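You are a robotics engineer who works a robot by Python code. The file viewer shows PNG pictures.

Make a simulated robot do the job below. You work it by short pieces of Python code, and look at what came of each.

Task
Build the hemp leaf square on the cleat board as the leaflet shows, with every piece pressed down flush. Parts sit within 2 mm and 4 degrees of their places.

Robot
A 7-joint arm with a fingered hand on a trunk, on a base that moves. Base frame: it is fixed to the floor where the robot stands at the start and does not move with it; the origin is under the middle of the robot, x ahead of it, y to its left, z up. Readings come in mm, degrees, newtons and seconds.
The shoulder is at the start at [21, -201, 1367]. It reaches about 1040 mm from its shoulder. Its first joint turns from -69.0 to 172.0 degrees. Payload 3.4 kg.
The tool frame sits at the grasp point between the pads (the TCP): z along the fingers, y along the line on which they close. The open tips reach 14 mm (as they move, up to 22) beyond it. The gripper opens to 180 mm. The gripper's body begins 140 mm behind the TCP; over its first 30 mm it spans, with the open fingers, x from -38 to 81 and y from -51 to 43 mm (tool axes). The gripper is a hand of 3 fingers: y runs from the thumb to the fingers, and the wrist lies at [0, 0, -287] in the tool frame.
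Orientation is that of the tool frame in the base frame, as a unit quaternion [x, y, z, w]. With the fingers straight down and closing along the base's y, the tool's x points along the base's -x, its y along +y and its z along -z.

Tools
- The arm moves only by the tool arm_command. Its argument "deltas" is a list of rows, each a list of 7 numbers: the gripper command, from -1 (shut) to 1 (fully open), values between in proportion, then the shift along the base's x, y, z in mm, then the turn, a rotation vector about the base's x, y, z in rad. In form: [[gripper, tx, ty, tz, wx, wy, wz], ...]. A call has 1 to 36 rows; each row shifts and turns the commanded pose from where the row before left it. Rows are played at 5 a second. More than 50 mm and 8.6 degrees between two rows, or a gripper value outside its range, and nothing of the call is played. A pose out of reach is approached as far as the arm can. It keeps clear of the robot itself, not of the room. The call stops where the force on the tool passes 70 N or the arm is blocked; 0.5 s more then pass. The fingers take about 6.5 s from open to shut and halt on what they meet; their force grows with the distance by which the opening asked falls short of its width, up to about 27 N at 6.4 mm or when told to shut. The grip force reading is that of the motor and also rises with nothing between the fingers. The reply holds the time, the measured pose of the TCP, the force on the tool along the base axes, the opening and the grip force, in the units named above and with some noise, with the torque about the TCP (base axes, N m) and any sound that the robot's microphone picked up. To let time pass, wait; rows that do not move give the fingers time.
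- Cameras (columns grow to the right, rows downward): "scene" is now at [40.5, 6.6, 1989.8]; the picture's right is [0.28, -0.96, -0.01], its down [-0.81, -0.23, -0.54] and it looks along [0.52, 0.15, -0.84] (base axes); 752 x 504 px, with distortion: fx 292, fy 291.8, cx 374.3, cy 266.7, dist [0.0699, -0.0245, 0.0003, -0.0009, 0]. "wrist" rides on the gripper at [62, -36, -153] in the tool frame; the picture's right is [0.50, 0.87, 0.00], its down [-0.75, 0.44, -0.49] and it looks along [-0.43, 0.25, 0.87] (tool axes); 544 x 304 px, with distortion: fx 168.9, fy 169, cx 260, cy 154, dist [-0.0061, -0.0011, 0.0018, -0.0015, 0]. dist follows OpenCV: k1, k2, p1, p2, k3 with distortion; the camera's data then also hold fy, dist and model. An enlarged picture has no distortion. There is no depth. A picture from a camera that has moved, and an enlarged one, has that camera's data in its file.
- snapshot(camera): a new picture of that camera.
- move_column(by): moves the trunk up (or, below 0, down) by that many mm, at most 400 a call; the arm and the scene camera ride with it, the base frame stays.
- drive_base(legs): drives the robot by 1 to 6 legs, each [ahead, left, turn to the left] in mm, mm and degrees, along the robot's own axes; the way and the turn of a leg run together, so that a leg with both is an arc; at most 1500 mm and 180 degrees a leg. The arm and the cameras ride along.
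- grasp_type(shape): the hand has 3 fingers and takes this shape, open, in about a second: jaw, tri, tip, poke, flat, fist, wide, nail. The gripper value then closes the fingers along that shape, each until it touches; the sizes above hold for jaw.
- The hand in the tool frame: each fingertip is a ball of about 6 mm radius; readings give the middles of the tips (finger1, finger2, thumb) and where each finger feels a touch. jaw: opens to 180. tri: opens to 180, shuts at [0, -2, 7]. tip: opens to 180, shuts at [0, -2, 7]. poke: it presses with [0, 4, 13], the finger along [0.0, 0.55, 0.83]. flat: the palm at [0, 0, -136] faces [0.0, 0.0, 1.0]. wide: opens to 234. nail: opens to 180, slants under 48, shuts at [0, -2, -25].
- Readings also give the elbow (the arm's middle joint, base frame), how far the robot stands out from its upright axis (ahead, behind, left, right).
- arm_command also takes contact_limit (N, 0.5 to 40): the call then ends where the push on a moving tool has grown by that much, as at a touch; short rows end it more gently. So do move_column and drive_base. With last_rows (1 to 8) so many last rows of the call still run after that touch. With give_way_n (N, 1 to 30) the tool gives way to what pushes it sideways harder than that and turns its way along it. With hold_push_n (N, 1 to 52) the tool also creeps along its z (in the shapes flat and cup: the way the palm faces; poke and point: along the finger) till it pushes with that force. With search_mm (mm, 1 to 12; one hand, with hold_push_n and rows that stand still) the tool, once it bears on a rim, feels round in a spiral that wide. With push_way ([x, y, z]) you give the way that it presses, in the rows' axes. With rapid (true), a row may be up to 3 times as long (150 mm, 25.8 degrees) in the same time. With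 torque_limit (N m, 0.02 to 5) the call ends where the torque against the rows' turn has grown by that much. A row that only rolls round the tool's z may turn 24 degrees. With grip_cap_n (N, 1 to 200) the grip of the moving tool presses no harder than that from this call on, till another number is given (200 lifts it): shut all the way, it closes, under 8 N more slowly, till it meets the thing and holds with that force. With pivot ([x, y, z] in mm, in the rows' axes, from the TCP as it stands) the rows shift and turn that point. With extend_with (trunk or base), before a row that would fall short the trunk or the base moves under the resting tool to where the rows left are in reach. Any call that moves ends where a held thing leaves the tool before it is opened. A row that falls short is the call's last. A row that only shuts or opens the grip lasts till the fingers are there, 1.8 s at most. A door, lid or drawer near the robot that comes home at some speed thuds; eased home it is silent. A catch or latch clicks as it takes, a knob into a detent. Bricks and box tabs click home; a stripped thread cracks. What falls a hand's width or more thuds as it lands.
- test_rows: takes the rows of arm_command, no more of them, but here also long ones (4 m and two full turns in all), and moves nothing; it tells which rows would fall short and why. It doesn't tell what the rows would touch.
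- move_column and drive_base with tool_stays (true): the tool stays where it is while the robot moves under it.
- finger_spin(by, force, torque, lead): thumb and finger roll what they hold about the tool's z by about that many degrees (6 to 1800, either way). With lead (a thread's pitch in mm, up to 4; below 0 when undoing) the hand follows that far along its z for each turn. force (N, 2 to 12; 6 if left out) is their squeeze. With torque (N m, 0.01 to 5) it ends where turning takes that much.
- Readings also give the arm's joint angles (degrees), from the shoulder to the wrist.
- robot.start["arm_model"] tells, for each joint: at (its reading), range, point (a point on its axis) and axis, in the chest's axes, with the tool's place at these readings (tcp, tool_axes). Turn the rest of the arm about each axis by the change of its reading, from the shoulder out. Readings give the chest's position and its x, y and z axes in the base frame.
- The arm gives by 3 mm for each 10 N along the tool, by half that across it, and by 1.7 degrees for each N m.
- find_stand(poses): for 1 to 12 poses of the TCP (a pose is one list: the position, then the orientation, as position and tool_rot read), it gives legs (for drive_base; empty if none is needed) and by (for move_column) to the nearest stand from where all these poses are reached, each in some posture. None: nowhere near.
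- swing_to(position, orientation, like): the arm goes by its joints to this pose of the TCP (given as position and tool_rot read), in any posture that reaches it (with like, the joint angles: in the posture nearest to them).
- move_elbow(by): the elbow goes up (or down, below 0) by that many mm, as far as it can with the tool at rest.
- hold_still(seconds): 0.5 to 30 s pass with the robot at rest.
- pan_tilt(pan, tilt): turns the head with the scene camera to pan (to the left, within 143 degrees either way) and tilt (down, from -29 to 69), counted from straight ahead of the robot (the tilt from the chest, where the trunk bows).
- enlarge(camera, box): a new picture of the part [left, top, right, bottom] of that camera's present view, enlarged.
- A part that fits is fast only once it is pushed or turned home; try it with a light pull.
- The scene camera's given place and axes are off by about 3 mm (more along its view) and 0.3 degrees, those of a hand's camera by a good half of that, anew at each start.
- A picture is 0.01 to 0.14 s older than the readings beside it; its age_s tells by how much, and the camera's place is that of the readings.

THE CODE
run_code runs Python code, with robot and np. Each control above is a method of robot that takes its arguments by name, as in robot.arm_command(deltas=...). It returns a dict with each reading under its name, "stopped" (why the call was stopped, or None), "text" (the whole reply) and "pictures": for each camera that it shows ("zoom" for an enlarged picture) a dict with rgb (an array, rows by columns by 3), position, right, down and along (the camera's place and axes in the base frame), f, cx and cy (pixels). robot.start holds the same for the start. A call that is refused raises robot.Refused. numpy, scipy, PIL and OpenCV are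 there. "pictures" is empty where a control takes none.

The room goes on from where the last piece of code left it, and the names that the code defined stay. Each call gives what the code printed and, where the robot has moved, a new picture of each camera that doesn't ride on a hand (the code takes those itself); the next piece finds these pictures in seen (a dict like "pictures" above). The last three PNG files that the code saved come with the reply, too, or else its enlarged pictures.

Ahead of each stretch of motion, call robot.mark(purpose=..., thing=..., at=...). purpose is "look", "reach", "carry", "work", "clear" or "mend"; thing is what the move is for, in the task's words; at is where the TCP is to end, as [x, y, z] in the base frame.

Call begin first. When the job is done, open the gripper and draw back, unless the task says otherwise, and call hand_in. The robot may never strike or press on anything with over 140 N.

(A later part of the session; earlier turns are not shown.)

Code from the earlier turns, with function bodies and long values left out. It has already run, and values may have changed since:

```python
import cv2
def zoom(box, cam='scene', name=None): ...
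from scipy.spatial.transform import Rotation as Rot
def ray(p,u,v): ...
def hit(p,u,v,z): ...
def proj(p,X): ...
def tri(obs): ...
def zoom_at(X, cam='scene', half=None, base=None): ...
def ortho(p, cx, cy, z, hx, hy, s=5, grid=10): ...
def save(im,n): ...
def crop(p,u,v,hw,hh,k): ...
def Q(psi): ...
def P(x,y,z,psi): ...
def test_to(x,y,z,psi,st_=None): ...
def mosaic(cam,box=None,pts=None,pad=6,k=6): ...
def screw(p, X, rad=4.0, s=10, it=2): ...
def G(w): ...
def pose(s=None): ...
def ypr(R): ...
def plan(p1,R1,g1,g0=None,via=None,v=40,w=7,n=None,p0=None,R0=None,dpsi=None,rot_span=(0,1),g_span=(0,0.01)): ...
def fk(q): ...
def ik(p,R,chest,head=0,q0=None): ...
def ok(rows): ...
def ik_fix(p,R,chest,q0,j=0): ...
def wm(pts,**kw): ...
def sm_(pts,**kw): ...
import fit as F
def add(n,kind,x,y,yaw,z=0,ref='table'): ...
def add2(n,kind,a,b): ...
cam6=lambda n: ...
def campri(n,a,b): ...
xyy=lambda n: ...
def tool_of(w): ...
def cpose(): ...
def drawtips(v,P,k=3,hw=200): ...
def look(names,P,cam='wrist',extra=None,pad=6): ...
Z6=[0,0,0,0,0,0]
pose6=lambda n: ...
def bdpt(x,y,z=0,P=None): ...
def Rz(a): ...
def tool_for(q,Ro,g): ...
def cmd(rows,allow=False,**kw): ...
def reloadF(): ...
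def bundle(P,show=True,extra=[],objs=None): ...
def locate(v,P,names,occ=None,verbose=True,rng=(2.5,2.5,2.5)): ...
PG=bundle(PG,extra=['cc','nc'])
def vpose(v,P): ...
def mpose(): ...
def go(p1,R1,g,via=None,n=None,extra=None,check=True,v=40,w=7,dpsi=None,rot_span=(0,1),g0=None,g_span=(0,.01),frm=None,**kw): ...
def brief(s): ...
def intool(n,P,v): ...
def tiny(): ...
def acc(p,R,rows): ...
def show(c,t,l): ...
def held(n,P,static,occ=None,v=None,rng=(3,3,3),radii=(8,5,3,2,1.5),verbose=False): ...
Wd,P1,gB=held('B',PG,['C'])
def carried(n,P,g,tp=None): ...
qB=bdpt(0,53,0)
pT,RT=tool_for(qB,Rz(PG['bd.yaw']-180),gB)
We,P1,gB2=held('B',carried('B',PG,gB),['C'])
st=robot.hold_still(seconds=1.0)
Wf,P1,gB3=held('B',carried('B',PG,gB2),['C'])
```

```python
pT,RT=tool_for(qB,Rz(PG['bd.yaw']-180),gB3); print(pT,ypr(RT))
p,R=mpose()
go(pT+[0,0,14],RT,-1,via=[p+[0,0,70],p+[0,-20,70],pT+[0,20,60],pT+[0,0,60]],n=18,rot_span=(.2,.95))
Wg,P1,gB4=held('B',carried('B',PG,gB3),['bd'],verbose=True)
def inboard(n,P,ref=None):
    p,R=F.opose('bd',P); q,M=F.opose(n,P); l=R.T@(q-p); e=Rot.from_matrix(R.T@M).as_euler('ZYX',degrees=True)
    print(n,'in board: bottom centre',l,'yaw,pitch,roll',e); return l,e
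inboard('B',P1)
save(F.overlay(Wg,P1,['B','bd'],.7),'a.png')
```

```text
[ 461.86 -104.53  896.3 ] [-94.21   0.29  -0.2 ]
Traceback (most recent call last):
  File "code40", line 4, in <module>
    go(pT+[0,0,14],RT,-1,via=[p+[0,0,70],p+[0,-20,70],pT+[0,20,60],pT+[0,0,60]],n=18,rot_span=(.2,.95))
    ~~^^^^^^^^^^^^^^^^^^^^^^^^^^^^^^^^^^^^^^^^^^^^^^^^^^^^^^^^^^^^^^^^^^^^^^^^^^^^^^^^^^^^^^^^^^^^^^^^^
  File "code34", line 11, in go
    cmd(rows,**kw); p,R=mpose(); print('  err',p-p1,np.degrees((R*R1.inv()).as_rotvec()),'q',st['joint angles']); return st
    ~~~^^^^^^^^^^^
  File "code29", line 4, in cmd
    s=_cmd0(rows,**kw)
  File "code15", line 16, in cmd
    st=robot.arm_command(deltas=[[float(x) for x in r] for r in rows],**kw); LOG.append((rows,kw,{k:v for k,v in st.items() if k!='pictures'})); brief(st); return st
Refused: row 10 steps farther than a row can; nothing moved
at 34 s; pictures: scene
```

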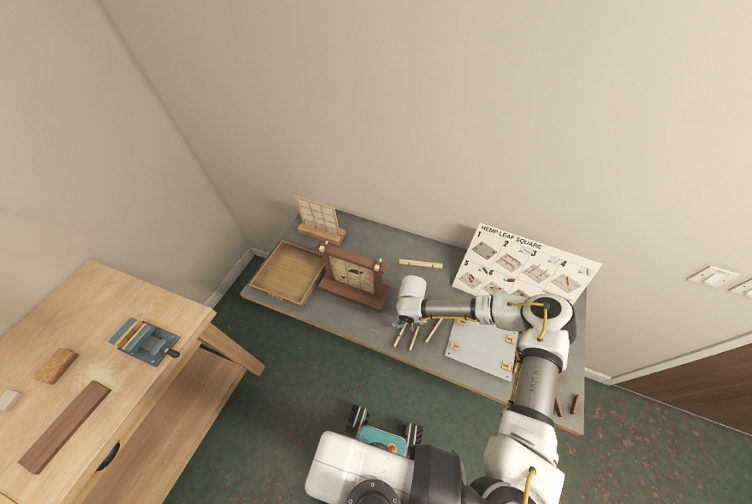

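```python
smo=lambda x:(lambda y:y*y*(3-2*y))(np.clip(x,0,1))
def hop(p1,R1,g,zc,frm=None,dpsi=None,v=36,w=7.5,nu=6,nd=5,lead=3,tail=2,g0=None,gdelay=0,dry=False,side=None,**kw):
    p0,R0=frm or mpose(); p1=np.array(p1,float)
    if dpsi is None: dpsi=(ypr(R1)[0]-ypr(R0)[0]+180)%360-180
    rv=(R1*(Rz(dpsi)*R0).inv()).as_rotvec()
    nh=int(np.ceil(max(np.linalg.norm((p1-p0)[:2])*1.5/v,np.linalg.norm(np.degrees(rv)+[0,0,dpsi])*1.5/w,4)))
    n=max(lead+nh+tail,nu+nd-1); rows=[];pp,Rp=p0,R0
    for i in range(1,n+1):
        a=smo((i-lead)/(n-lead-tail)); z=p0[2]+(zc-p0[2])*smo(i/nu)+(p1[2]-zc)*smo((i-(n-nd))/nd)
        p=np.r_[p0[:2]+(p1-p0)[:2]*a,z]
        if side is not None: p[:2]+=np.array(side)*4*a*(1-a)
        R=Rot.from_rotvec(rv*a)*Rz(dpsi*a)*R0
        rows.append([g if i>gdelay else g0,*(p-pp),*(R*Rp.inv()).as_rotvec()]); pp,Rp=p,R
        if dry: print(p,ypr(R))
    assert n<=36,n
    if not ok(rows): raise RuntimeError('out of reach')
    if dry: return rows
    cmd(rows,**kw); p,R=mpose(); print('  err',p-p1,np.degrees((R*R1.inv()).as_rotvec()),'q',st['joint angles'])
def inboard(n,P,ref=None):
    p,R=F.opose('bd',P); q,M=F.opose(n,P); l=R.T@(q-p); e=Rot.from_matrix(R.T@M).as_euler('ZYX',degrees=True)
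    print(n,'in board: bottom centre',l,'yaw,pitch,roll',e); return l,e
hop(pT+[0,0,14],RT,-1,930)
Wg,P1,gB4=held('B',carried('B',PG,gB3),['bd'],verbose=True)
inboard('B',P1)
save(F.overlay(Wg,P1,['B','bd'],.7),'a.png')
```

```text
t 39.3 pos [461.1, -104.6, 910.5] ypr [-93.97   0.4   -0.1 ] F [0.3, -0.3, -0.2] w 9.0 gf 4.2 tips [[7.1, 4.2, 6.3], [-4.3, 3.5, 7.2], [0.4, -12.6, 7.0]] stop None {'touch': [[4.6, 0.1, 5.9], [-2.4, -0.8, 7.2], [0.2, -8.4, 7.4]]}
  err [-0.42  0.81  0.29] [0.03 0.1  0.24] q [93.2, 59.8, -122.5, 122.9, 73.7, -64.3, 70.5]
n 1777 rms 0.257 W13.0=0.16(0.05) W13.1=0.77(0.09) W13.2=-0.25(0.03) W13.3=-0.00(0.02) W13.4=-0.02(0.01) W13.5=0.01(0.01)
n 513 rms 0.136 B.x=458.44(0.03) B.y=-102.16(0.02) B.z=26.82(0.06) B.yaw=-94.48(0.01) B.rx=2.65(0.07) B.ry=1.00(0.05)
B top centre in tool [ 0.48 -4.84 -1.79] axis [-57.29  -0.49   0.75] up [ -0.73  -2.58 -57.24]
B in board: bottom centre [ 1.66 52.31 15.24] yaw,pitch,roll [-178.51    1.      2.65]
at 39 s; pictures: scene, a.png
```

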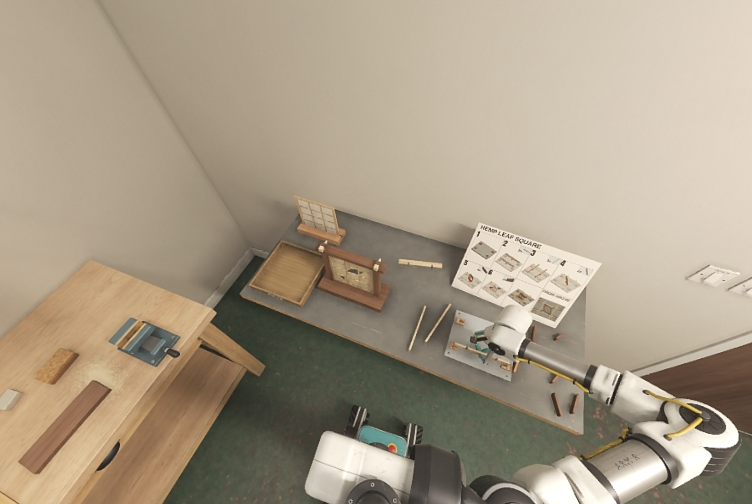

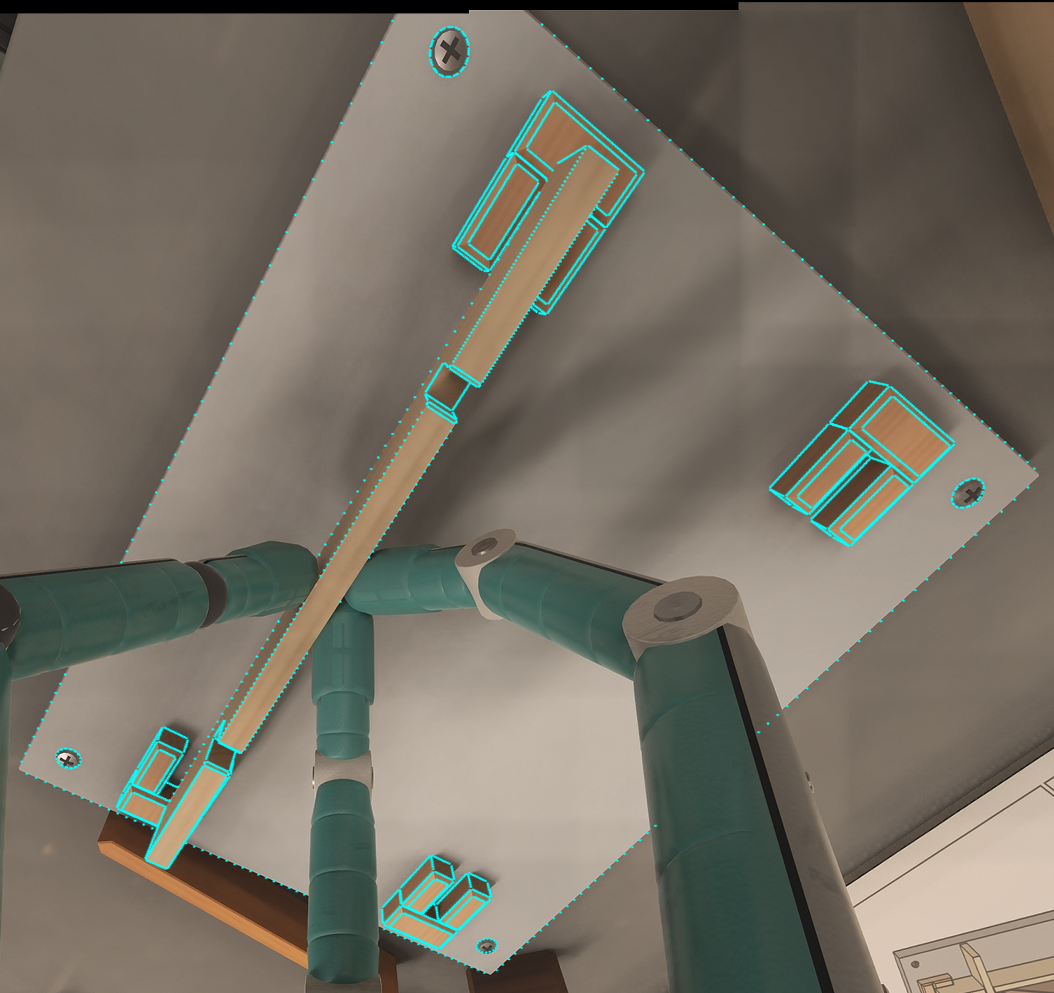

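```python
def place_step(n,P,v,g,q,Ro,rows=3,static=['bd'],occ=None,grip=-1,via=None,**kw):
    pT,RT=tool_for(q,Ro,g)
    go(pT,RT,grip,n=rows,check=False,frm=vpose(v,P),via=None if via is None else [pT+np.array(via)],**kw)
    v,P,g=held(n,carried(n,P,g),static,occ=occ); inboard(n,P); return v,P,g
Wh,P1,gB5=place_step('B',P1,Wg,gB4,bdpt(0,53.04,10.5),Rz(PG['bd.yaw']-180)); tiny()
```

```text
t 40.3 pos [461.7, -105.6, 905.7] ypr [-95.43  -0.35   2.77] F [0.7, -0.1, -0.1] w 9.0 gf 4.1 tips [[7.1, 4.2, 6.3], [-4.3, 3.5, 7.2], [0.4, -12.6, 7.0]] stop None {'touch': [[5.1, 0.0, 6.5], [-3.3, -0.7, 7.6], [0.1, -7.8, 6.9]]}
  err [-0.47 -0.42 -0.52] [0.13 0.07 0.01] q [92.9, 57.9, -122.0, 120.4, 77.5, -65.5, 70.0]
n 513 rms 0.119 B.x=456.71(0.03) B.y=-103.54(0.02) B.z=22.43(0.06) B.yaw=-95.94(0.01) B.rx=-0.13(0.07) B.ry=0.11(0.05)
B top centre in tool [ 0.49 -4.82 -1.73] axis [-57.29  -0.46   0.75] up [ -0.73  -2.5  -57.24]
B in board: bottom centre [ 0.11 53.89 10.85] yaw,pitch,roll [-179.97    0.11   -0.13]
at 40 s; pictures: scene, t.png
```

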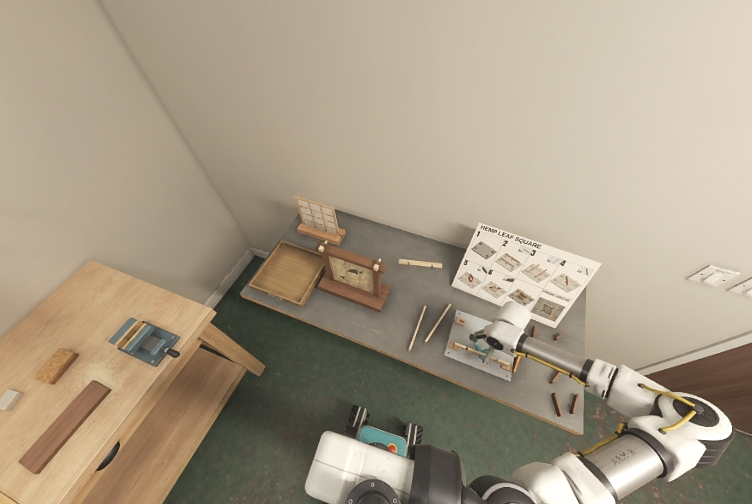

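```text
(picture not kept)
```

```python
Rb=F.opose('bd',PG)[1]
d=Rb@np.array([-.1,-.8,0])
cmd([[-1,d[0],d[1],-1.2,0,0,0],[-1,0,0,-2,0,0,0],[-1,0,0,-3,0,0,0],[-1,0,0,-3,0,0,0],[-1,0,0,-2.4,0,0,0]],contact_limit=6,allow=True)
Wi,P1,gB6=held('B',carried('B',PG,gB5),['bd']); inboard('B',P1); tiny()
```

```text
t 41.7 pos [461.5, -104.2, 897.1] ypr [-95.51  -0.35   2.78] F [-1.2, 0.0, 4.1] w 9.6 gf 4.1 tips [[7.0, 3.6, 5.4], [-4.3, 3.5, 7.2], [0.4, -12.6, 7.0]] stop None {'touch': [[5.4, -0.6, 5.7], [-2.4, -0.2, 7.4], [-0.4, -9.3, 7.3]]}
n 508 rms 0.118 B.x=457.88(0.03) B.y=-103.11(0.02) B.z=15.66(0.06) B.yaw=-96.02(0.01) B.rx=-0.25(0.07) B.ry=2.15(0.05)
B top centre in tool [ 0.12 -4.94 -3.16] axis [-57.23  -0.42   2.85] up [ -2.83  -2.39 -57.18]
B in board: bottom centre [ 0.66 52.76  4.08] yaw,pitch,roll [179.95   2.15  -0.25]
at 42 s; pictures: scene, t.png
```

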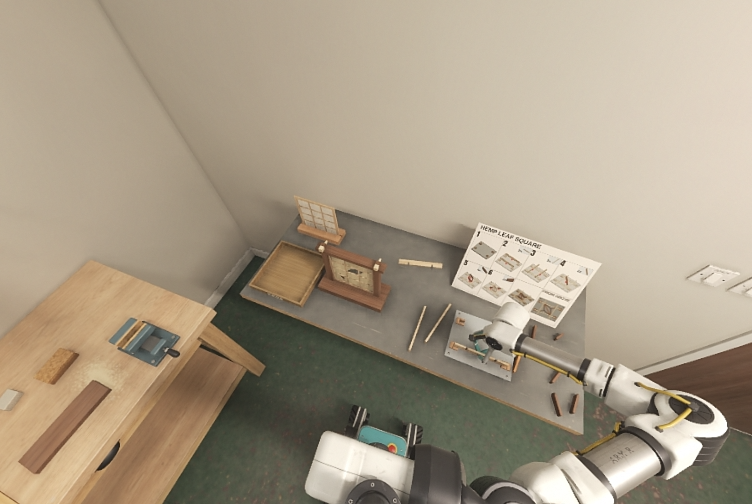

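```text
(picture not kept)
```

```python
d=Rb@np.array([-1.0,.2,0])
cmd([[-1,d[0],d[1],0,0,0,0],[-1,0,0,-1,0,0,0],[-1,0,0,-1.5,0,0,0]],contact_limit=6,allow=True)
Wi,P1,gB6=held('B',carried('B',PG,gB5),['bd']); inboard('B',P1); tiny()
```

```text
t 42.9 pos [461.2, -106.6, 892.9] ypr [-95.51  -0.35   2.78] F [1.3, 1.2, 1.6] w 9.7 gf 4.1 tips [[6.3, 4.4, 6.3], [-4.3, 3.5, 7.2], [0.3, -11.8, 7.1]] stop None {'touch': [[5.9, 0.3, 5.8], [-3.3, 0.1, 6.4], [0.2, -8.0, 6.0]]}
n 500 rms 0.108 B.x=457.21(0.03) B.y=-104.11(0.02) B.z=11.86(0.06) B.yaw=-95.99(0.01) B.rx=0.17(0.09) B.ry=-0.09(0.05)
B top centre in tool [ 0.84 -4.59 -3.74] axis [-57.29  -0.51   0.61] up [ -0.58  -2.78 -57.23]
B in board: bottom centre [-0.4  53.33  0.28] yaw,pitch,roll [179.98  -0.09   0.17]
at 43 s; pictures: scene, t.png
```

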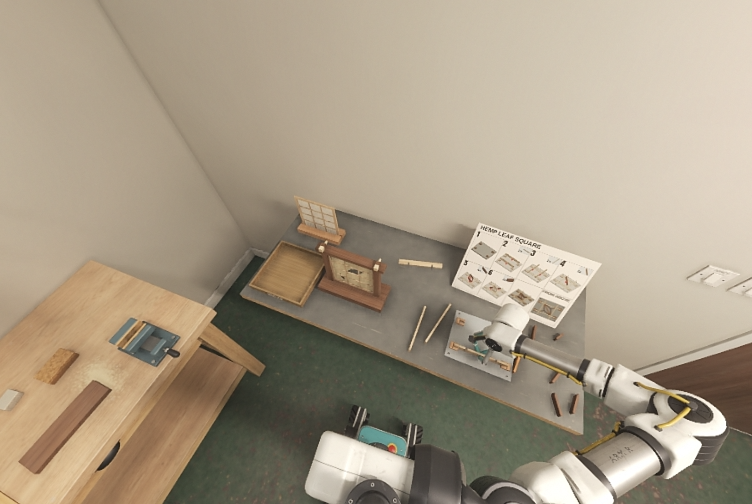

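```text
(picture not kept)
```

```python
PL=dict(PG)   # live model
for k in pose6('B'): PL[k]=P1[k]
for k in F.PK: PL['A.'+k]=PG['Af.'+k]
p,R=mpose()
robot.mark(purpose='clear',thing='near frame strip with notches up',at=[461,-105,945])
d=Rb@np.array([.4,-.2,0])
cmd([[G(28),d[0],d[1],0,0,0,0],[G(28)]+Z6]+[[G(28),0,0,dz,0,0,0] for dz in (4,12,18,12,4)])
robot.mark(purpose='mend',thing='fallen frame strip with notches up',at=[815,188,878])
st=robot.grasp_type(shape='nail'); brief(st)
go([684,189,935],Q(-81.1),G(46),via=[[560,120,965]],n=22)
Wn=wm([st['position']],pad=60); Wn['id']='Wn'; save(drawtips(Wn,PG,1.5,380),'a.png')
Sn=look(['A','B','bd'],PL,'scene',extra=[np.array(st['position'])+[0,0,100]]); u,v=proj(Sn,np.array(st['position'])+[0,0,20]); save(crop(Sn,u,v,130,100,4),'b.png')
```

```text
t 45.9 pos [462.3, -106.8, 941.0] ypr [-95.43  -0.44   2.7 ] F [-0.1, 0.0, 0.2] w 29.6 gf 0.0 tips [[18.0, 11.1, 7.5], [-17.1, 9.7, 6.6], [-0.2, -20.3, 7.0]] stop None {}
t 46.8 pos [462.5, -106.7, 941.0] ypr [-95.43  -0.44   2.7 ] F [-0.9, 0.3, 0.0] w 178.4 gf 0.2 tips [[83.4, 48.7, 7.1], [-82.4, 47.5, 8.2], [-0.1, -95.7, 7.4]] stop None {}
t 51.6 pos [683.1, 187.7, 935.1] ypr [-81.56   0.01  -0.16] F [-0.3, 0.0, -0.3] w 46.7 gf 0.0 tips [[25.1, 15.1, -25.1], [-26.1, 14.6, -23.4], [0.5, -29.4, -25.4]] stop None {}
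  err [-0.64 -0.55 -0.03] [-0.06 -0.15 -0.42] q [86.3, 5.1, -108.1, 61.6, 95.1, -72.0, 47.9]
at 52 s; pictures: scene, a.png, b.png
```

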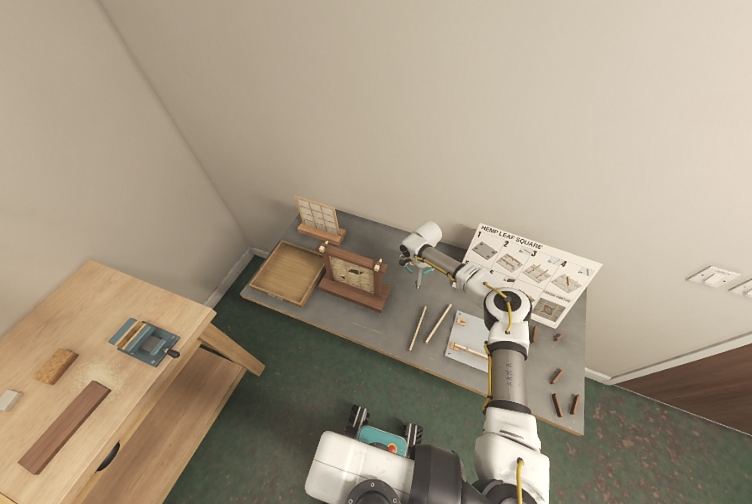

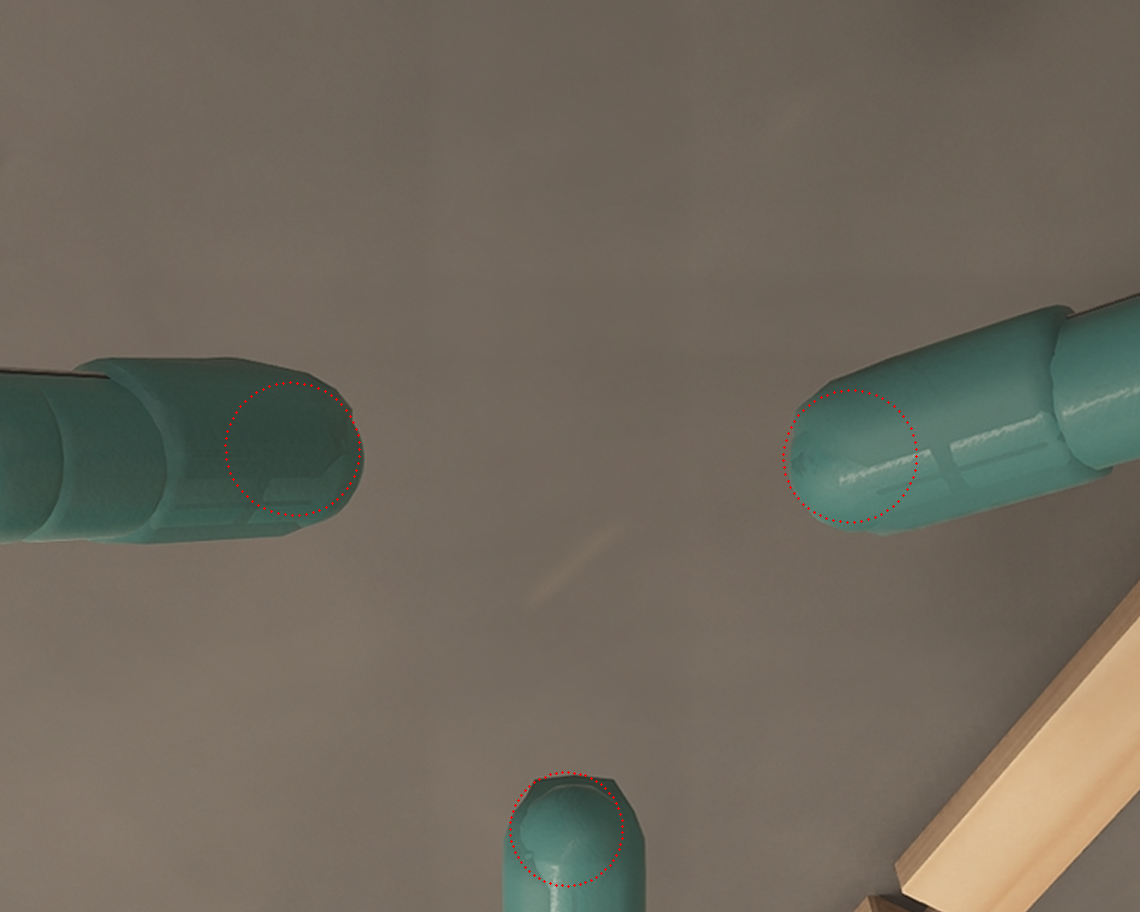

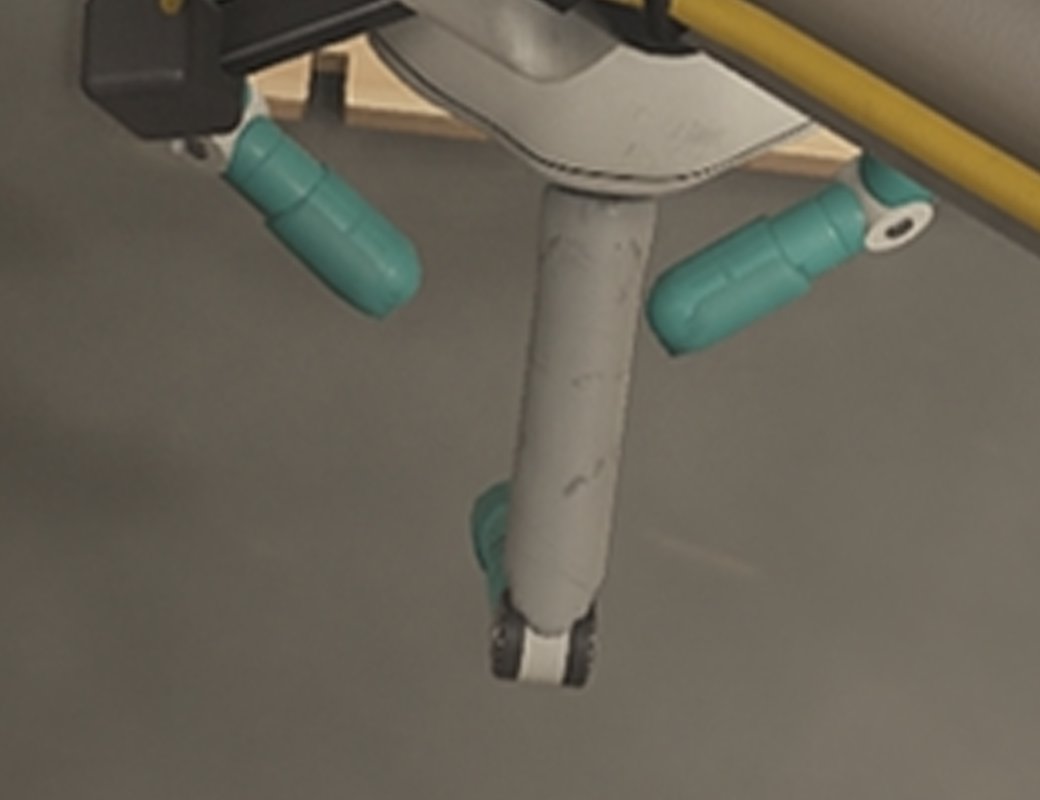

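```python
st=robot.drive_base(legs=[[145,0,0]]); brief(st)
assert st['stopped'] is None
q,M=F.opose('A',PL); cF=q+M@[0,0,11.75]; RF=Q(PL['A.yaw']-180); pF=np.r_[cF[:2],PL['table']-18]+RF.apply([0,6.7,0]); print(pF)
go(pF+[0,0,14],RF,G(46),n=6)
Wj=look(['A'],PL,extra=[pF+[0,0,50],pF+[40,0,40],pF+[-40,0,40]])
P1=locate(Wj,PL,['A'],rng=(4,4,3)); P1=F.fit(P1,[(Wj,['A'])],xyy('A'),radii=(5,3,2,1.5)); intool('A',P1,Wj)
save(F.overlay(Wj,P1,['A'],.6,pad=200),'a.png')
```

```text
t 53.3 pos [833.3, 187.0, 936.0] ypr [-81.65  -0.07  -0.09] F [0.0, 0.2, 0.1] w 46.7 gf 0.0 tips [[25.1, 15.1, -25.1], [-26.1, 14.6, -23.4], [0.5, -29.4, -25.4]] stop None {}
[814.93 188.48 844.78]
t 54.9 pos [814.8, 188.2, 858.5] ypr [-81.24   0.01  -0.16] F [0.0, 0.0, -0.2] w 46.7 gf 0.2 tips [[25.1, 15.1, -25.1], [-26.1, 14.6, -23.4], [0.5, -29.4, -25.4]] stop None {}
  err [ 0.85  0.6  -1.4 ] [-0.03 -0.13 -0.12] q [79.9, 3.8, -110.9, 59.4, 91.6, -66.3, 48.3]
n 588 rms 0.238 W18.0=-1.23(0.13) W18.1=1.68(0.11) W18.2=-1.75(0.03) W18.3=0.02(0.04) W18.4=0.03(0.04) W18.5=-0.11(0.02)
n 582 rms 0.176 A.x=819.92(0.01) A.y=189.27(0.01) A.yaw=98.90(0.01)
A top centre in tool [ -0.15 -19.75  -7.71] axis [57.3   0.01 -0.09] up [  0.01 -57.3   -0.04]
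at 55 s; pictures: scene, a.png
```

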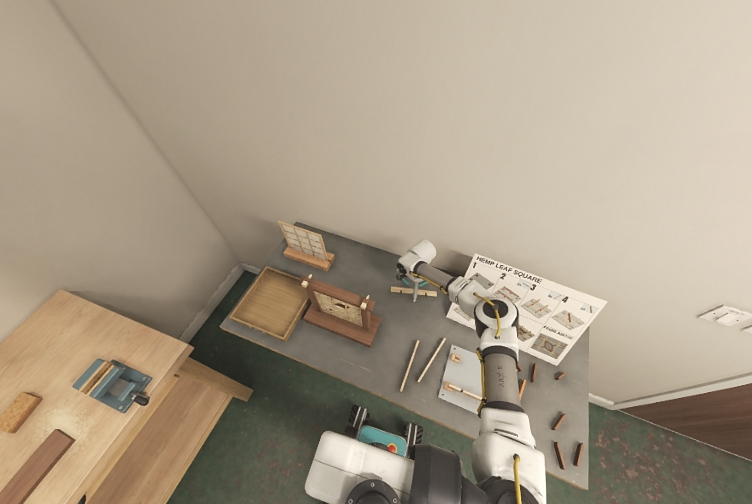

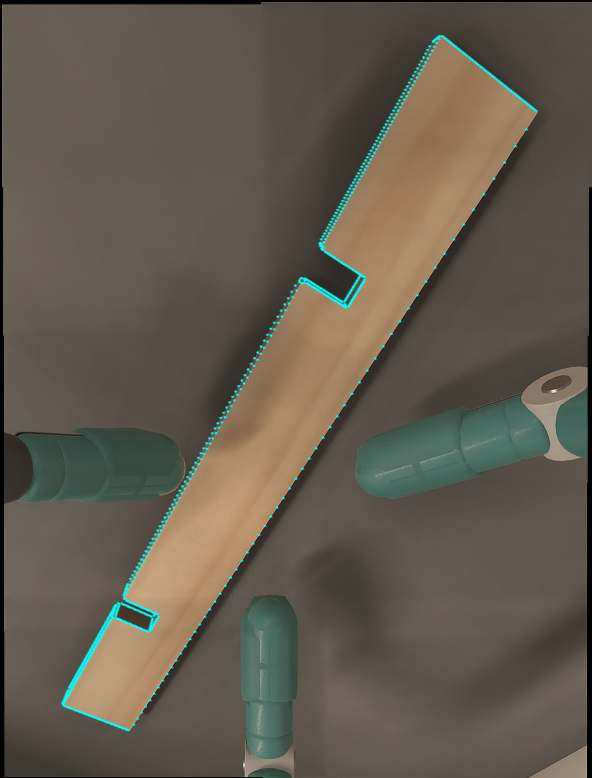

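```python
d=RF.apply([0,-1.4,0]); g=G(46)
cmd([[g,d[0],d[1],-4,0,0,0],[g,0,0,-5,0,0,0],[g,0,0,-3,0,0,0],[g,0,0,-1.5,0,0,0],[g,0,0,-1,0,0,0],[g,0,0,-1,0,0,0]],contact_limit=3,allow=True)
Wj=look(['A'],PL,extra=[pF+[0,0,50],pF+[40,0,40],pF+[-40,0,40]])
P1=locate(Wj,PL,['A'],rng=(4,4,3)); intool('A',P1,Wj); tiny()
```

```text
t 56.4 pos [813.7, 187.0, 842.0] ypr [-81.08   0.     0.  ] F [-0.5, 0.5, 1.0] w 46.6 gf 0.0 tips [[25.1, 15.1, -25.1], [-26.1, 14.6, -23.4], [-0.2, -29.4, -24.4]] stop None {'touch': [None, None, [0.5, -29.3, -17.5]]}
n 616 rms 0.206 W19.0=-0.74(0.11) W19.1=1.62(0.09) W19.2=0.19(0.02) W19.3=0.02(0.03) W19.4=0.05(0.04) W19.5=-0.14(0.02)
A top centre in tool [  1.08 -17.35 -22.57] axis [57.3   0.05 -0.06] up [  0.05 -57.3   -0.02]
at 56 s; pictures: scene, t.png
```

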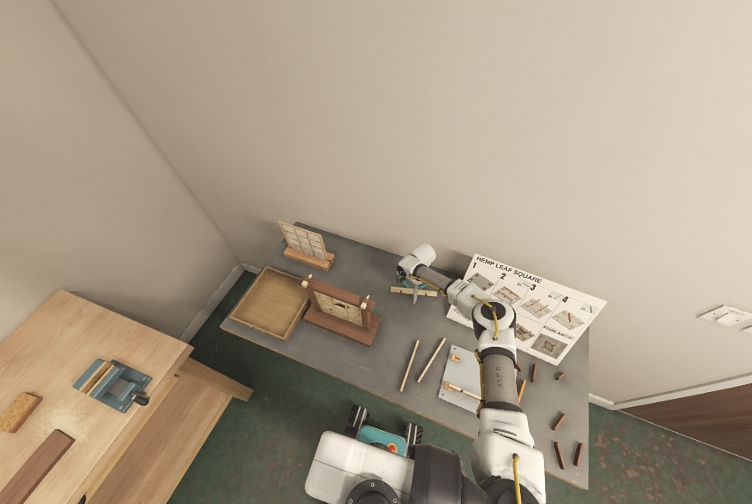

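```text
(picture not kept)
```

```python
cmd([[g]+Z6,[-1]+Z6,[-1]+Z6,[-1]+Z6],grip_cap_n=5,hold_push_n=3)
cmd([[-1,0,0,3,0,0,0],[-1,0,0,4,0,0,0]])
def inhand(n,P,g,rng=(4,4,4)):
    P=carried(n,P,g,cpose()); v=look([n],P,pad=12)
    d,sc=F.search(v,P,[n],rng=rng,step=.5,blur=2.5)
    for k,x in zip('xyz',d): P[n+'.'+k]+=x
    P=F.fit(P,[(v,[n])],pose6(n),radii=(20,12,8,5,3,2,1.5)); return v,P,intool(n,P,v)
gF=intool('A',P1,Wj)
Wk,P1,gF2=inhand('A',PL,gF); save(F.overlay(Wk,P1,['A'],.6,pad=200),'a.png')
```

```text
t 59.0 pos [813.7, 186.9, 841.8] ypr [-81.24  -0.07  -0.09] F [-0.21, -0.21, 2.36] w 29.3 gf 4.7 tips [[14.7, 9.7, -25.2], [-14.3, 10.2, -26.4], [0.2, -23.4, -26.2]] stop None {'touch': [[15.0, 5.5, -23.1], [-12.5, 4.7, -21.7], [0.0, -19.3, -23.6]]}
t 59.9 pos [813.3, 186.7, 847.6] ypr [-81.24  -0.07  -0.09] F [-0.4, 0.1, -0.5] w 29.4 gf 4.8 tips [[16.0, 10.2, -24.6], [-14.3, 10.2, -26.4], [-0.7, -23.7, -24.5]] stop None {'touch': [[14.9, 5.6, -22.0], [-12.9, 5.0, -21.7], [0.3, -20.1, -25.7]]}
A top centre in tool [  1.08 -17.35 -22.57] axis [57.3   0.05 -0.06] up [  0.05 -57.3   -0.02]
n 587 rms 0.168 A.x=818.78(0.01) A.y=190.13(0.01) A.z=8.37(0.04) A.yaw=98.44(0.01) A.rx=-89.56(0.11) A.ry=-0.12(0.02)
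A top centre in tool [  1.47 -18.47 -23.79] axis [57.3   0.34 -0.14] up [  0.34 -57.3   -0.49]
at 60 s; pictures: scene, a.png
```

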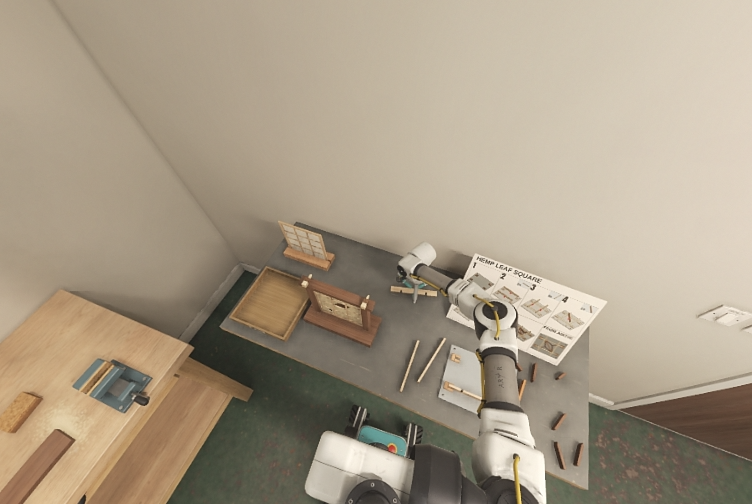

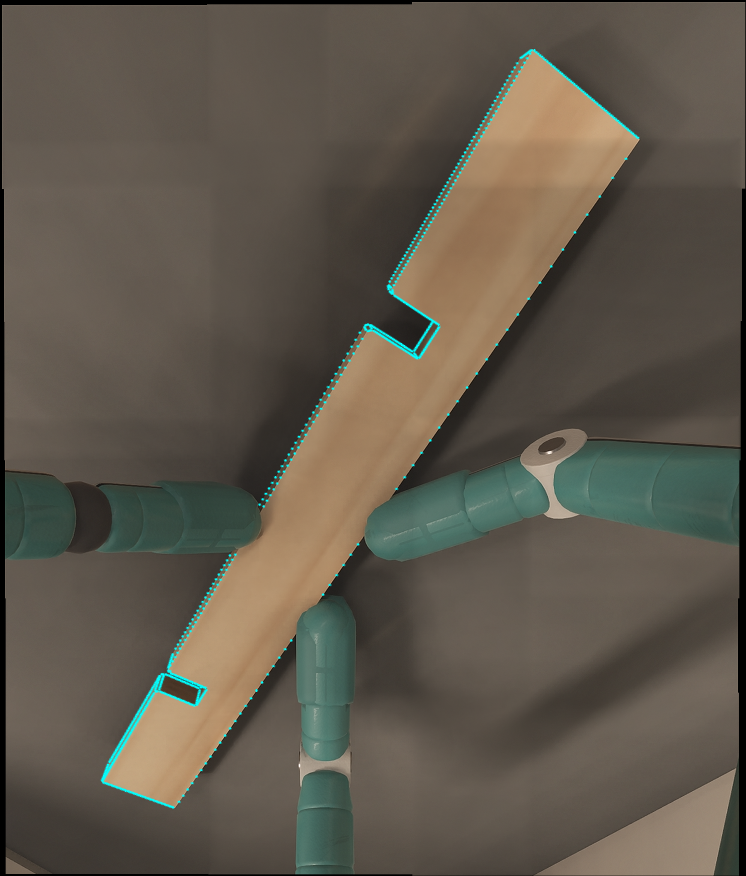

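```python
Wt=mosaic('wrist',box=[60,60,270,200]); Wt['id']='Wt'; Wt['st']=st
vc=F.corrected(Wt,PG); p,R=tool_of(Wt)
s=8; ys=-115+np.arange(125*s)/s; zs=-90+np.arange(90*s)/s
Y,Zz=np.meshgrid(ys,zs); X=p+R.apply(np.stack([0*Y,Y,Zz],-1).reshape(-1,3)); uv=proj(vc,X).reshape(*Y.shape,2).astype(np.float32)
im=cv2.remap(Wt['rgb'],uv[...,0],uv[...,1],cv2.INTER_LINEAR)
for y in range(-110,10,10):
    for z in range(-80,0,10):
        cv2.circle(im,((y+115)*s,(z+90)*s),2,(255,255,0),-1)
        if y==-110: cv2.putText(im,str(z),(0,(z+90)*s),0,.45,(255,255,0))
    cv2.putText(im,str(y),((y+115)*s-15,15),0,.45,(255,255,0))
save(im,'a.png')
```

```text
at 60 s; pictures: a.png
```

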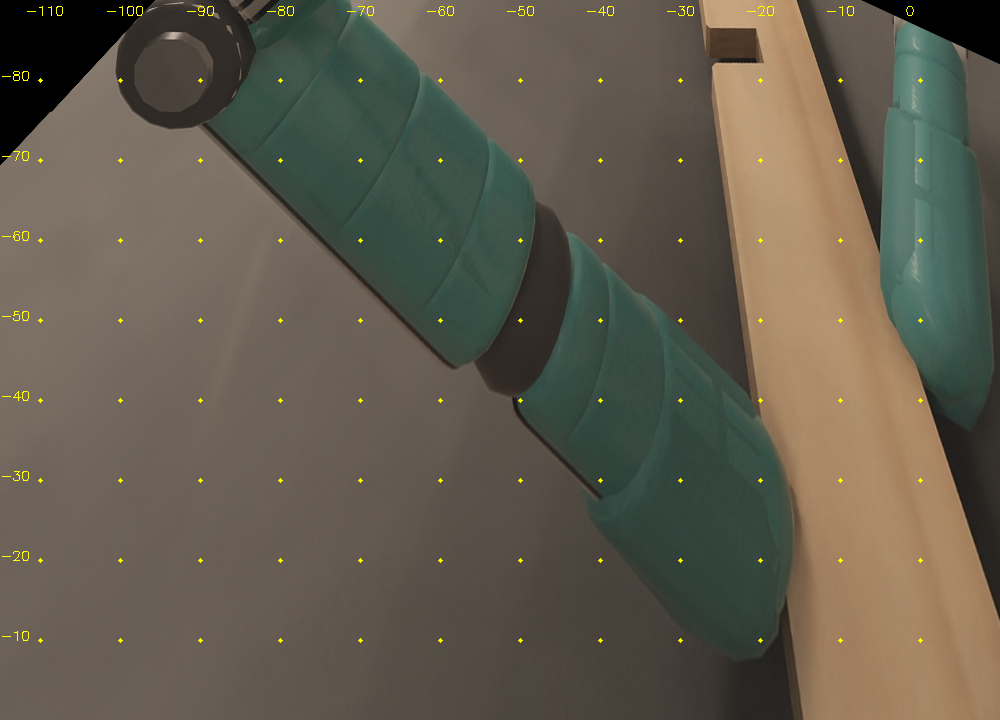

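```python
Rflat=Rz(PG['bd.yaw'])*Rot.from_euler('x',-90,degrees=True)
yw=-(PG['pitch']/2-PG['co']/2); print(yw)
pT,RT=tool_for(bdpt(0,yw+1.5,3.5),Rflat,gF2); print(pT,ypr(RT))
robot.mark(purpose='mend',thing='fallen frame strip with notches up',at=[round(float(x)) for x in pT])
cmd([[-1,0,0,dz,0,0,0] for dz in (5,8,8,8,8,5)])
st=robot.drive_base(legs=[[-150,0,0]]); brief(st)
assert st['stopped'] is None
go(pT+[0,0,14],RT,-1,via=[[560,130,895],pT+[0,0,60]],n=20)
Wk,P1,gF3=held('A',carried('A',PL,gF2),['bd','B'],verbose=True); inboard('A',P1)
save(F.overlay(Wk,P1,['A','B','bd'],.5),'a.png')
```

```text
-40.22705042344212
[ 543.85 -114.2   854.23] [-95.63  -0.19  -0.47]
t 61.5 pos [812.5, 186.6, 888.8] ypr [-81.24  -0.07  -0.09] F [-0.5, 0.7, 0.1] w 29.4 gf 4.7 tips [[16.0, 10.2, -24.6], [-14.3, 10.2, -26.4], [-0.7, -23.7, -24.5]] stop None {'touch': [[15.5, 5.3, -22.2], [-13.0, 4.9, -22.4], [0.5, -18.6, -25.9]]}
t 63.1 pos [662.8, 185.9, 890.3] ypr [-81.33  -0.07  -0.09] F [0.0, 0.1, -0.3] w 29.4 gf 4.6 tips [[16.0, 10.2, -24.6], [-14.3, 10.2, -26.4], [-0.7, -23.7, -24.5]] stop None {'touch': [[14.5, 4.8, -22.8], [-12.6, 4.9, -21.8], [-0.3, -19.1, -24.7]]}
t 67.5 pos [541.3, -112.8, 867.0] ypr [-95.51  -0.18  -0.32] F [0.6, -0.1, -1.5] w 29.4 gf 5.5 tips [[16.0, 10.2, -24.6], [-13.9, 9.7, -24.9], [-0.7, -23.7, -24.5]] stop None {'touch': [[15.4, 5.0, -22.0], [-13.5, 5.1, -22.6], [-0.2, -19.3, -25.1]]}
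  err [-0.91  1.01 -1.55] [0.06 0.17 0.09] q [85.9, 50.5, -117.5, 103.8, 78.3, -61.0, 62.5]
n 1837 rms 0.227 W21.0=-0.94(0.04) W21.1=0.00(0.03) W21.2=-1.37(0.01) W21.3=-0.03(0.01) W21.4=-0.04(0.01) W21.5=-0.03(0.01)
n 587 rms 0.148 A.x=548.38(0.01) A.y=-112.57(0.01) A.z=28.32(0.04) A.yaw=84.18(0.01) A.rx=-89.60(0.11) A.ry=0.01(0.02)
A top centre in tool [  1.44 -18.49 -23.78] axis [57.3   0.27 -0.09] up [  0.27 -57.3   -0.68]
A in board: bottom centre [  0.67 -38.24  16.74] yaw,pitch,roll [  0.15   0.01 -89.6 ]
at 67 s; pictures: scene, a.png
```

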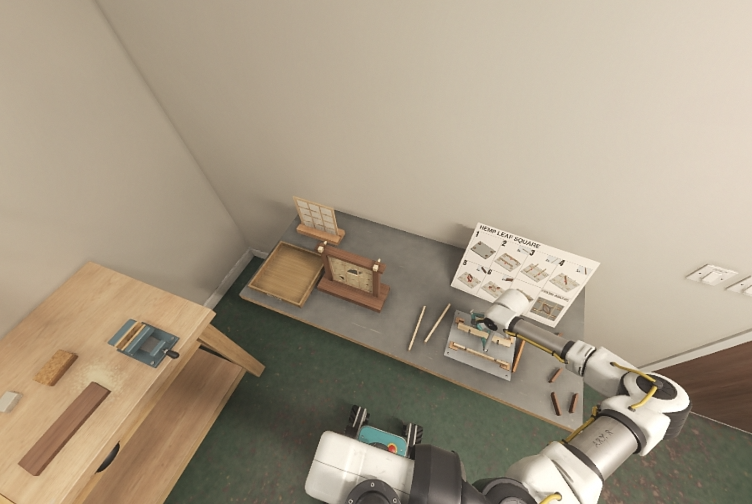

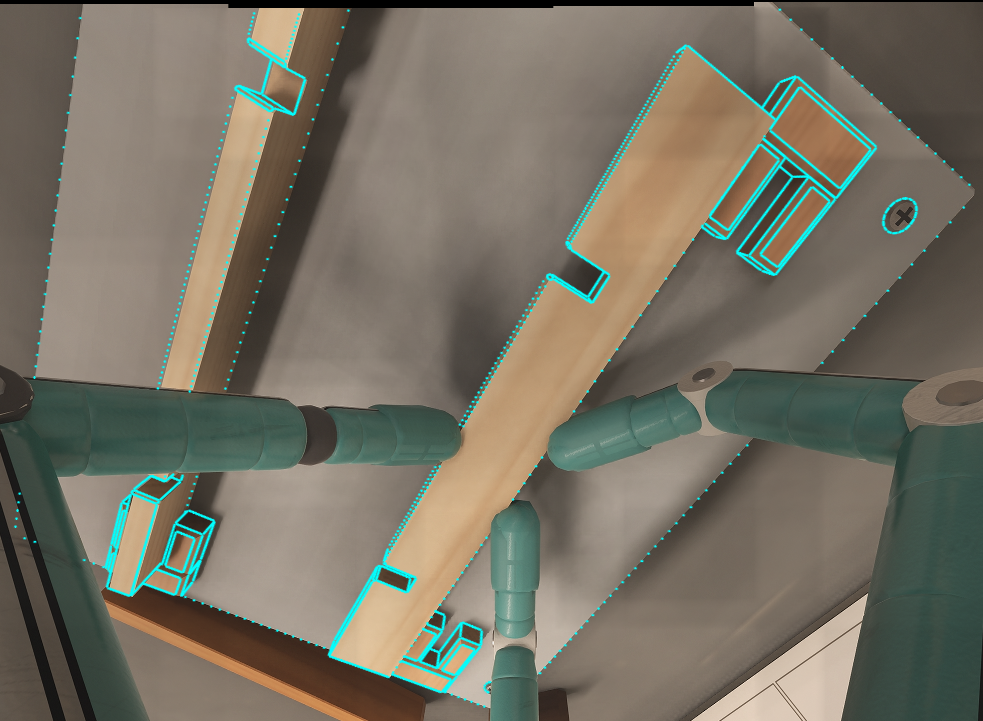

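```python
Rn=Q(PG['bd.yaw']-180)
pT=bdpt(0,yw+1.0,5.4)-Rn.apply(gF3[0])
go(pT,Rn,-1,n=4,check=False,frm=vpose(Wk,P1),contact_limit=4,allow=True)
d=Rn.apply([0,1,0]); g=G(46)
cmd([[g]+Z6,[g,*(d*2.5),0,0,0],[g,*(d*2.5),0,0,0]])
P1=carried('A',PL,gF3,(pT,Rn)); P1['A.z']=PG['bd.z']-PG['table']+3.5
Wk,P1,gF4=held('A',P1,['bd','B']); inboard('A',P1)
def thumb_uz(v,P,t=(0,-29.3,-25)):
    p,R=vpose(v,P); l=Rb.T@(p+R.apply(t)-bdpt(0,0,0)); return np.array([yw-l[1],l[2]])
print(thumb_uz(Wk,P1)); tiny()
```

```text
t 68.7 pos [545.8, -115.5, 856.9] ypr [-96.    -0.09  -0.24] F [-1.2, 0.2, 0.2] w 29.4 gf 4.7 tips [[15.7, 8.9, -25.0], [-13.7, 9.0, -26.4], [-0.7, -23.7, -24.5]] stop None {'touch': [[14.6, 3.6, -21.6], [-13.0, 3.7, -21.9], [0.3, -18.7, -23.9]]}
  err [ 1.63 -0.83  0.44] [-0.08 -0.25 -0.02] q [85.8, 49.5, -119.0, 102.3, 78.5, -59.3, 62.7]
t 70.5 pos [550.0, -116.1, 856.3] ypr [-96.    -0.09  -0.24] F [-0.6, 0.1, 0.2] w 46.8 gf 0.1 tips [[26.4, 15.2, -24.9], [-25.0, 14.7, -25.0], [-0.4, -30.2, -25.5]] stop None {}
n 597 rms 0.154 A.x=550.26(0.01) A.y=-113.80(0.01) A.z=15.44(0.04) A.yaw=84.02(0.01) A.rx=-90.14(0.13) A.ry=0.04(0.02)
A top centre in tool [  1.44 -23.41 -21.35] axis [57.3  -0.12 -0.03] up [ -0.12 -57.3   -0.12]
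A in board: bottom centre [ -0.36 -40.23   3.86] yaw,pitch,roll [ -0.01   0.04 -90.14]
[-29.42   7.43]
at 71 s; pictures: scene, t.png
```

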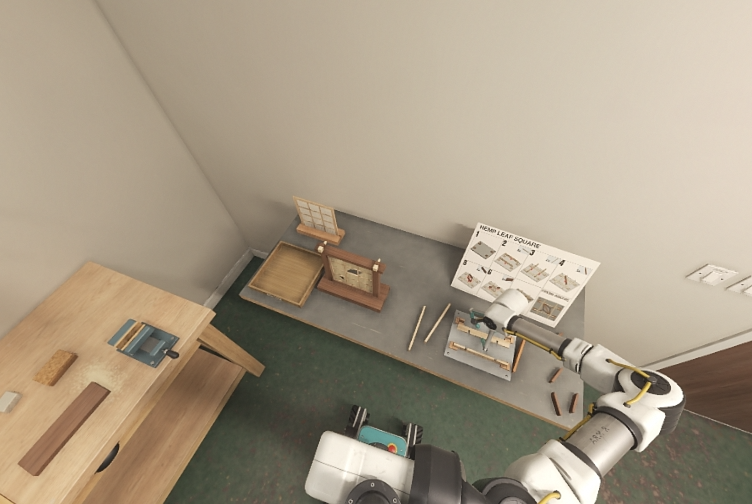

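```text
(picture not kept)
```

```python
def ballpos(thd,dl=1.8,s0=6.8):
    th=np.radians(thd); e=np.array([-np.cos(th),np.sin(th)]); n=np.array([np.sin(th),np.cos(th)])
    s=s0-5.5*th; C=np.array([-7*np.sin(th),0.3])+23.5*e+max(s,0)*n
    a=min(th,s0/5.5); return C+6*np.array([-np.cos(a),np.sin(a)])-dl*e
def uzrows(cur,pts,g):
    rows=[]
    for q in pts: rows.append([g,*(Rn.apply([0,1,0])*(q-cur)[0]+[0,0,(q-cur)[1]]),0,0,0]); cur=q
    return rows,cur
cur=thumb_uz(Wk,P1)
rows,cur=uzrows(cur,[ballpos(t) for t in (0,4,12,22,32,40)],g)
cmd(rows,contact_limit=12,allow=True)
def setA(P,thd):
    th=np.radians(thd); q=bdpt(-.4,yw+3.5*np.sin(th),.3+3.5*np.cos(th)); P=dict(P); P.update({'A.x':q[0],'A.y':q[1],'A.z':q[2]-P['table'],'A.yaw':P['bd.yaw'],'A.rx':-90+thd,'A.ry':0.}); return P
def seeA(guess):
    v=look(['A','bd'],setA(PL,guess)); P=locate(v,setA(PL,guess),['bd','B'],occ=['A'],verbose=False)
    best=max((F.search(v,setA(P,t),['A'],rng=(1,1,1),step=.5,blur=2)[1],t) for t in range(0,95,3))
    v,P,g_=held('A',setA(PL,best[1]),['bd','B'],v=v,rng=(1.2,1.2,1.2)); inboard('A',P); print('thumb',thumb_uz(v,P),'aim',cur); return v,P,g_
Wk,P1,_=seeA(40); save(F.overlay(Wk,P1,['A'],.7,pad=120),'a.png')
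```

```text
t 72.1 pos [555.4, -116.3, 867.1] ypr [-96.    -0.09  -0.24] F [0.4, -0.4, -0.7] w 45.7 gf 0.0 tips [[26.4, 15.2, -24.9], [-25.0, 14.7, -25.0], [-0.3, -28.5, -25.0]] stop None {}
n 560 rms 0.135 A.x=550.28(0.02) A.y=-113.79(0.01) A.z=15.41(0.05) A.yaw=84.03(0.01) A.rx=-90.03(0.15) A.ry=0.07(0.03)
A top centre in tool [  1.83 -29.14  -9.68] axis [57.3  -0.12  0.06] up [ -0.12 -57.3   -0.27]
A in board: bottom centre [ -0.35 -40.25   3.83] yaw,pitch,roll [  0.01   0.07 -90.03]
thumb [-23.74  19.14] aim [-23.82  20.37]
at 72 s; pictures: scene, a.png
```

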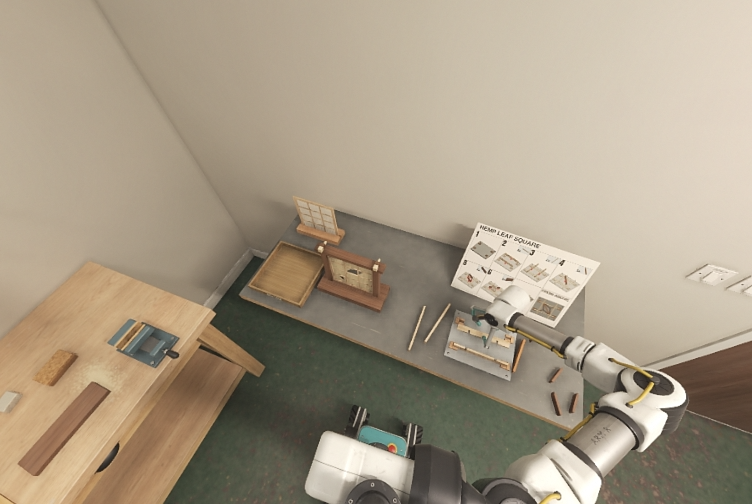

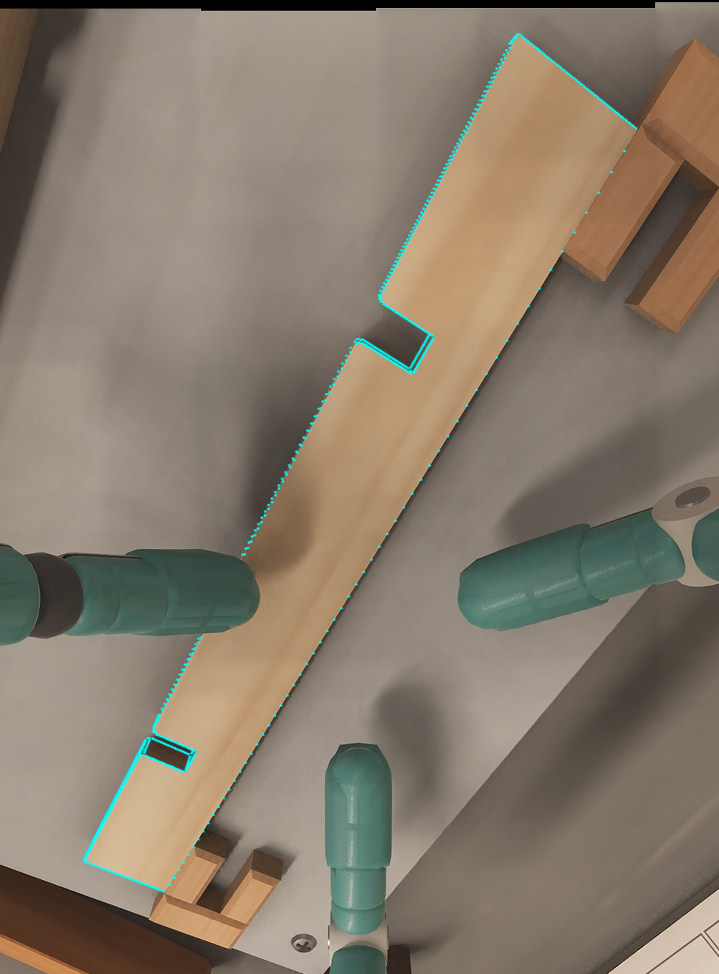

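```python
cur=thumb_uz(Wk,P1)
rows,cur=uzrows(cur,[np.array(x) for x in [(-28,16),(-31,10),(-30.5,6.6),(-28.5,6.5),(-26.8,6.5),(-26.8,6.5),(-26.8,6.5)]],g)
cmd(rows,contact_limit=10,allow=True)
Wk,P1,_=seeA(0); save(drawtips(Wk,PG,2,250),'a.png')
```

```text
t 73.9 pos [552.8, -116.6, 855.7] ypr [-96.    -0.09  -0.24] F [-2.1, 0.24, 0.92] w 47.6 gf 0.1 tips [[26.4, 15.2, -24.9], [-25.0, 14.7, -25.0], [-0.2, -30.5, -23.7]] stop None {'touch': [None, None, [0.5, -25.3, -23.5]]}
n 591 rms 0.156 A.x=550.28(0.01) A.y=-113.80(0.01) A.z=15.44(0.04) A.yaw=84.02(0.01) A.rx=-90.20(0.13) A.ry=0.05(0.02)
A top centre in tool [  1.27 -25.92 -21.27] axis [57.3  -0.12 -0.02] up [ -0.12 -57.3   -0.12]
A in board: bottom centre [ -0.36 -40.25   3.85] yaw,pitch,roll [ -0.01   0.05 -90.2 ]
thumb [-26.89   7.48] aim [-26.8   6.5]
at 74 s; pictures: scene, a.png
```

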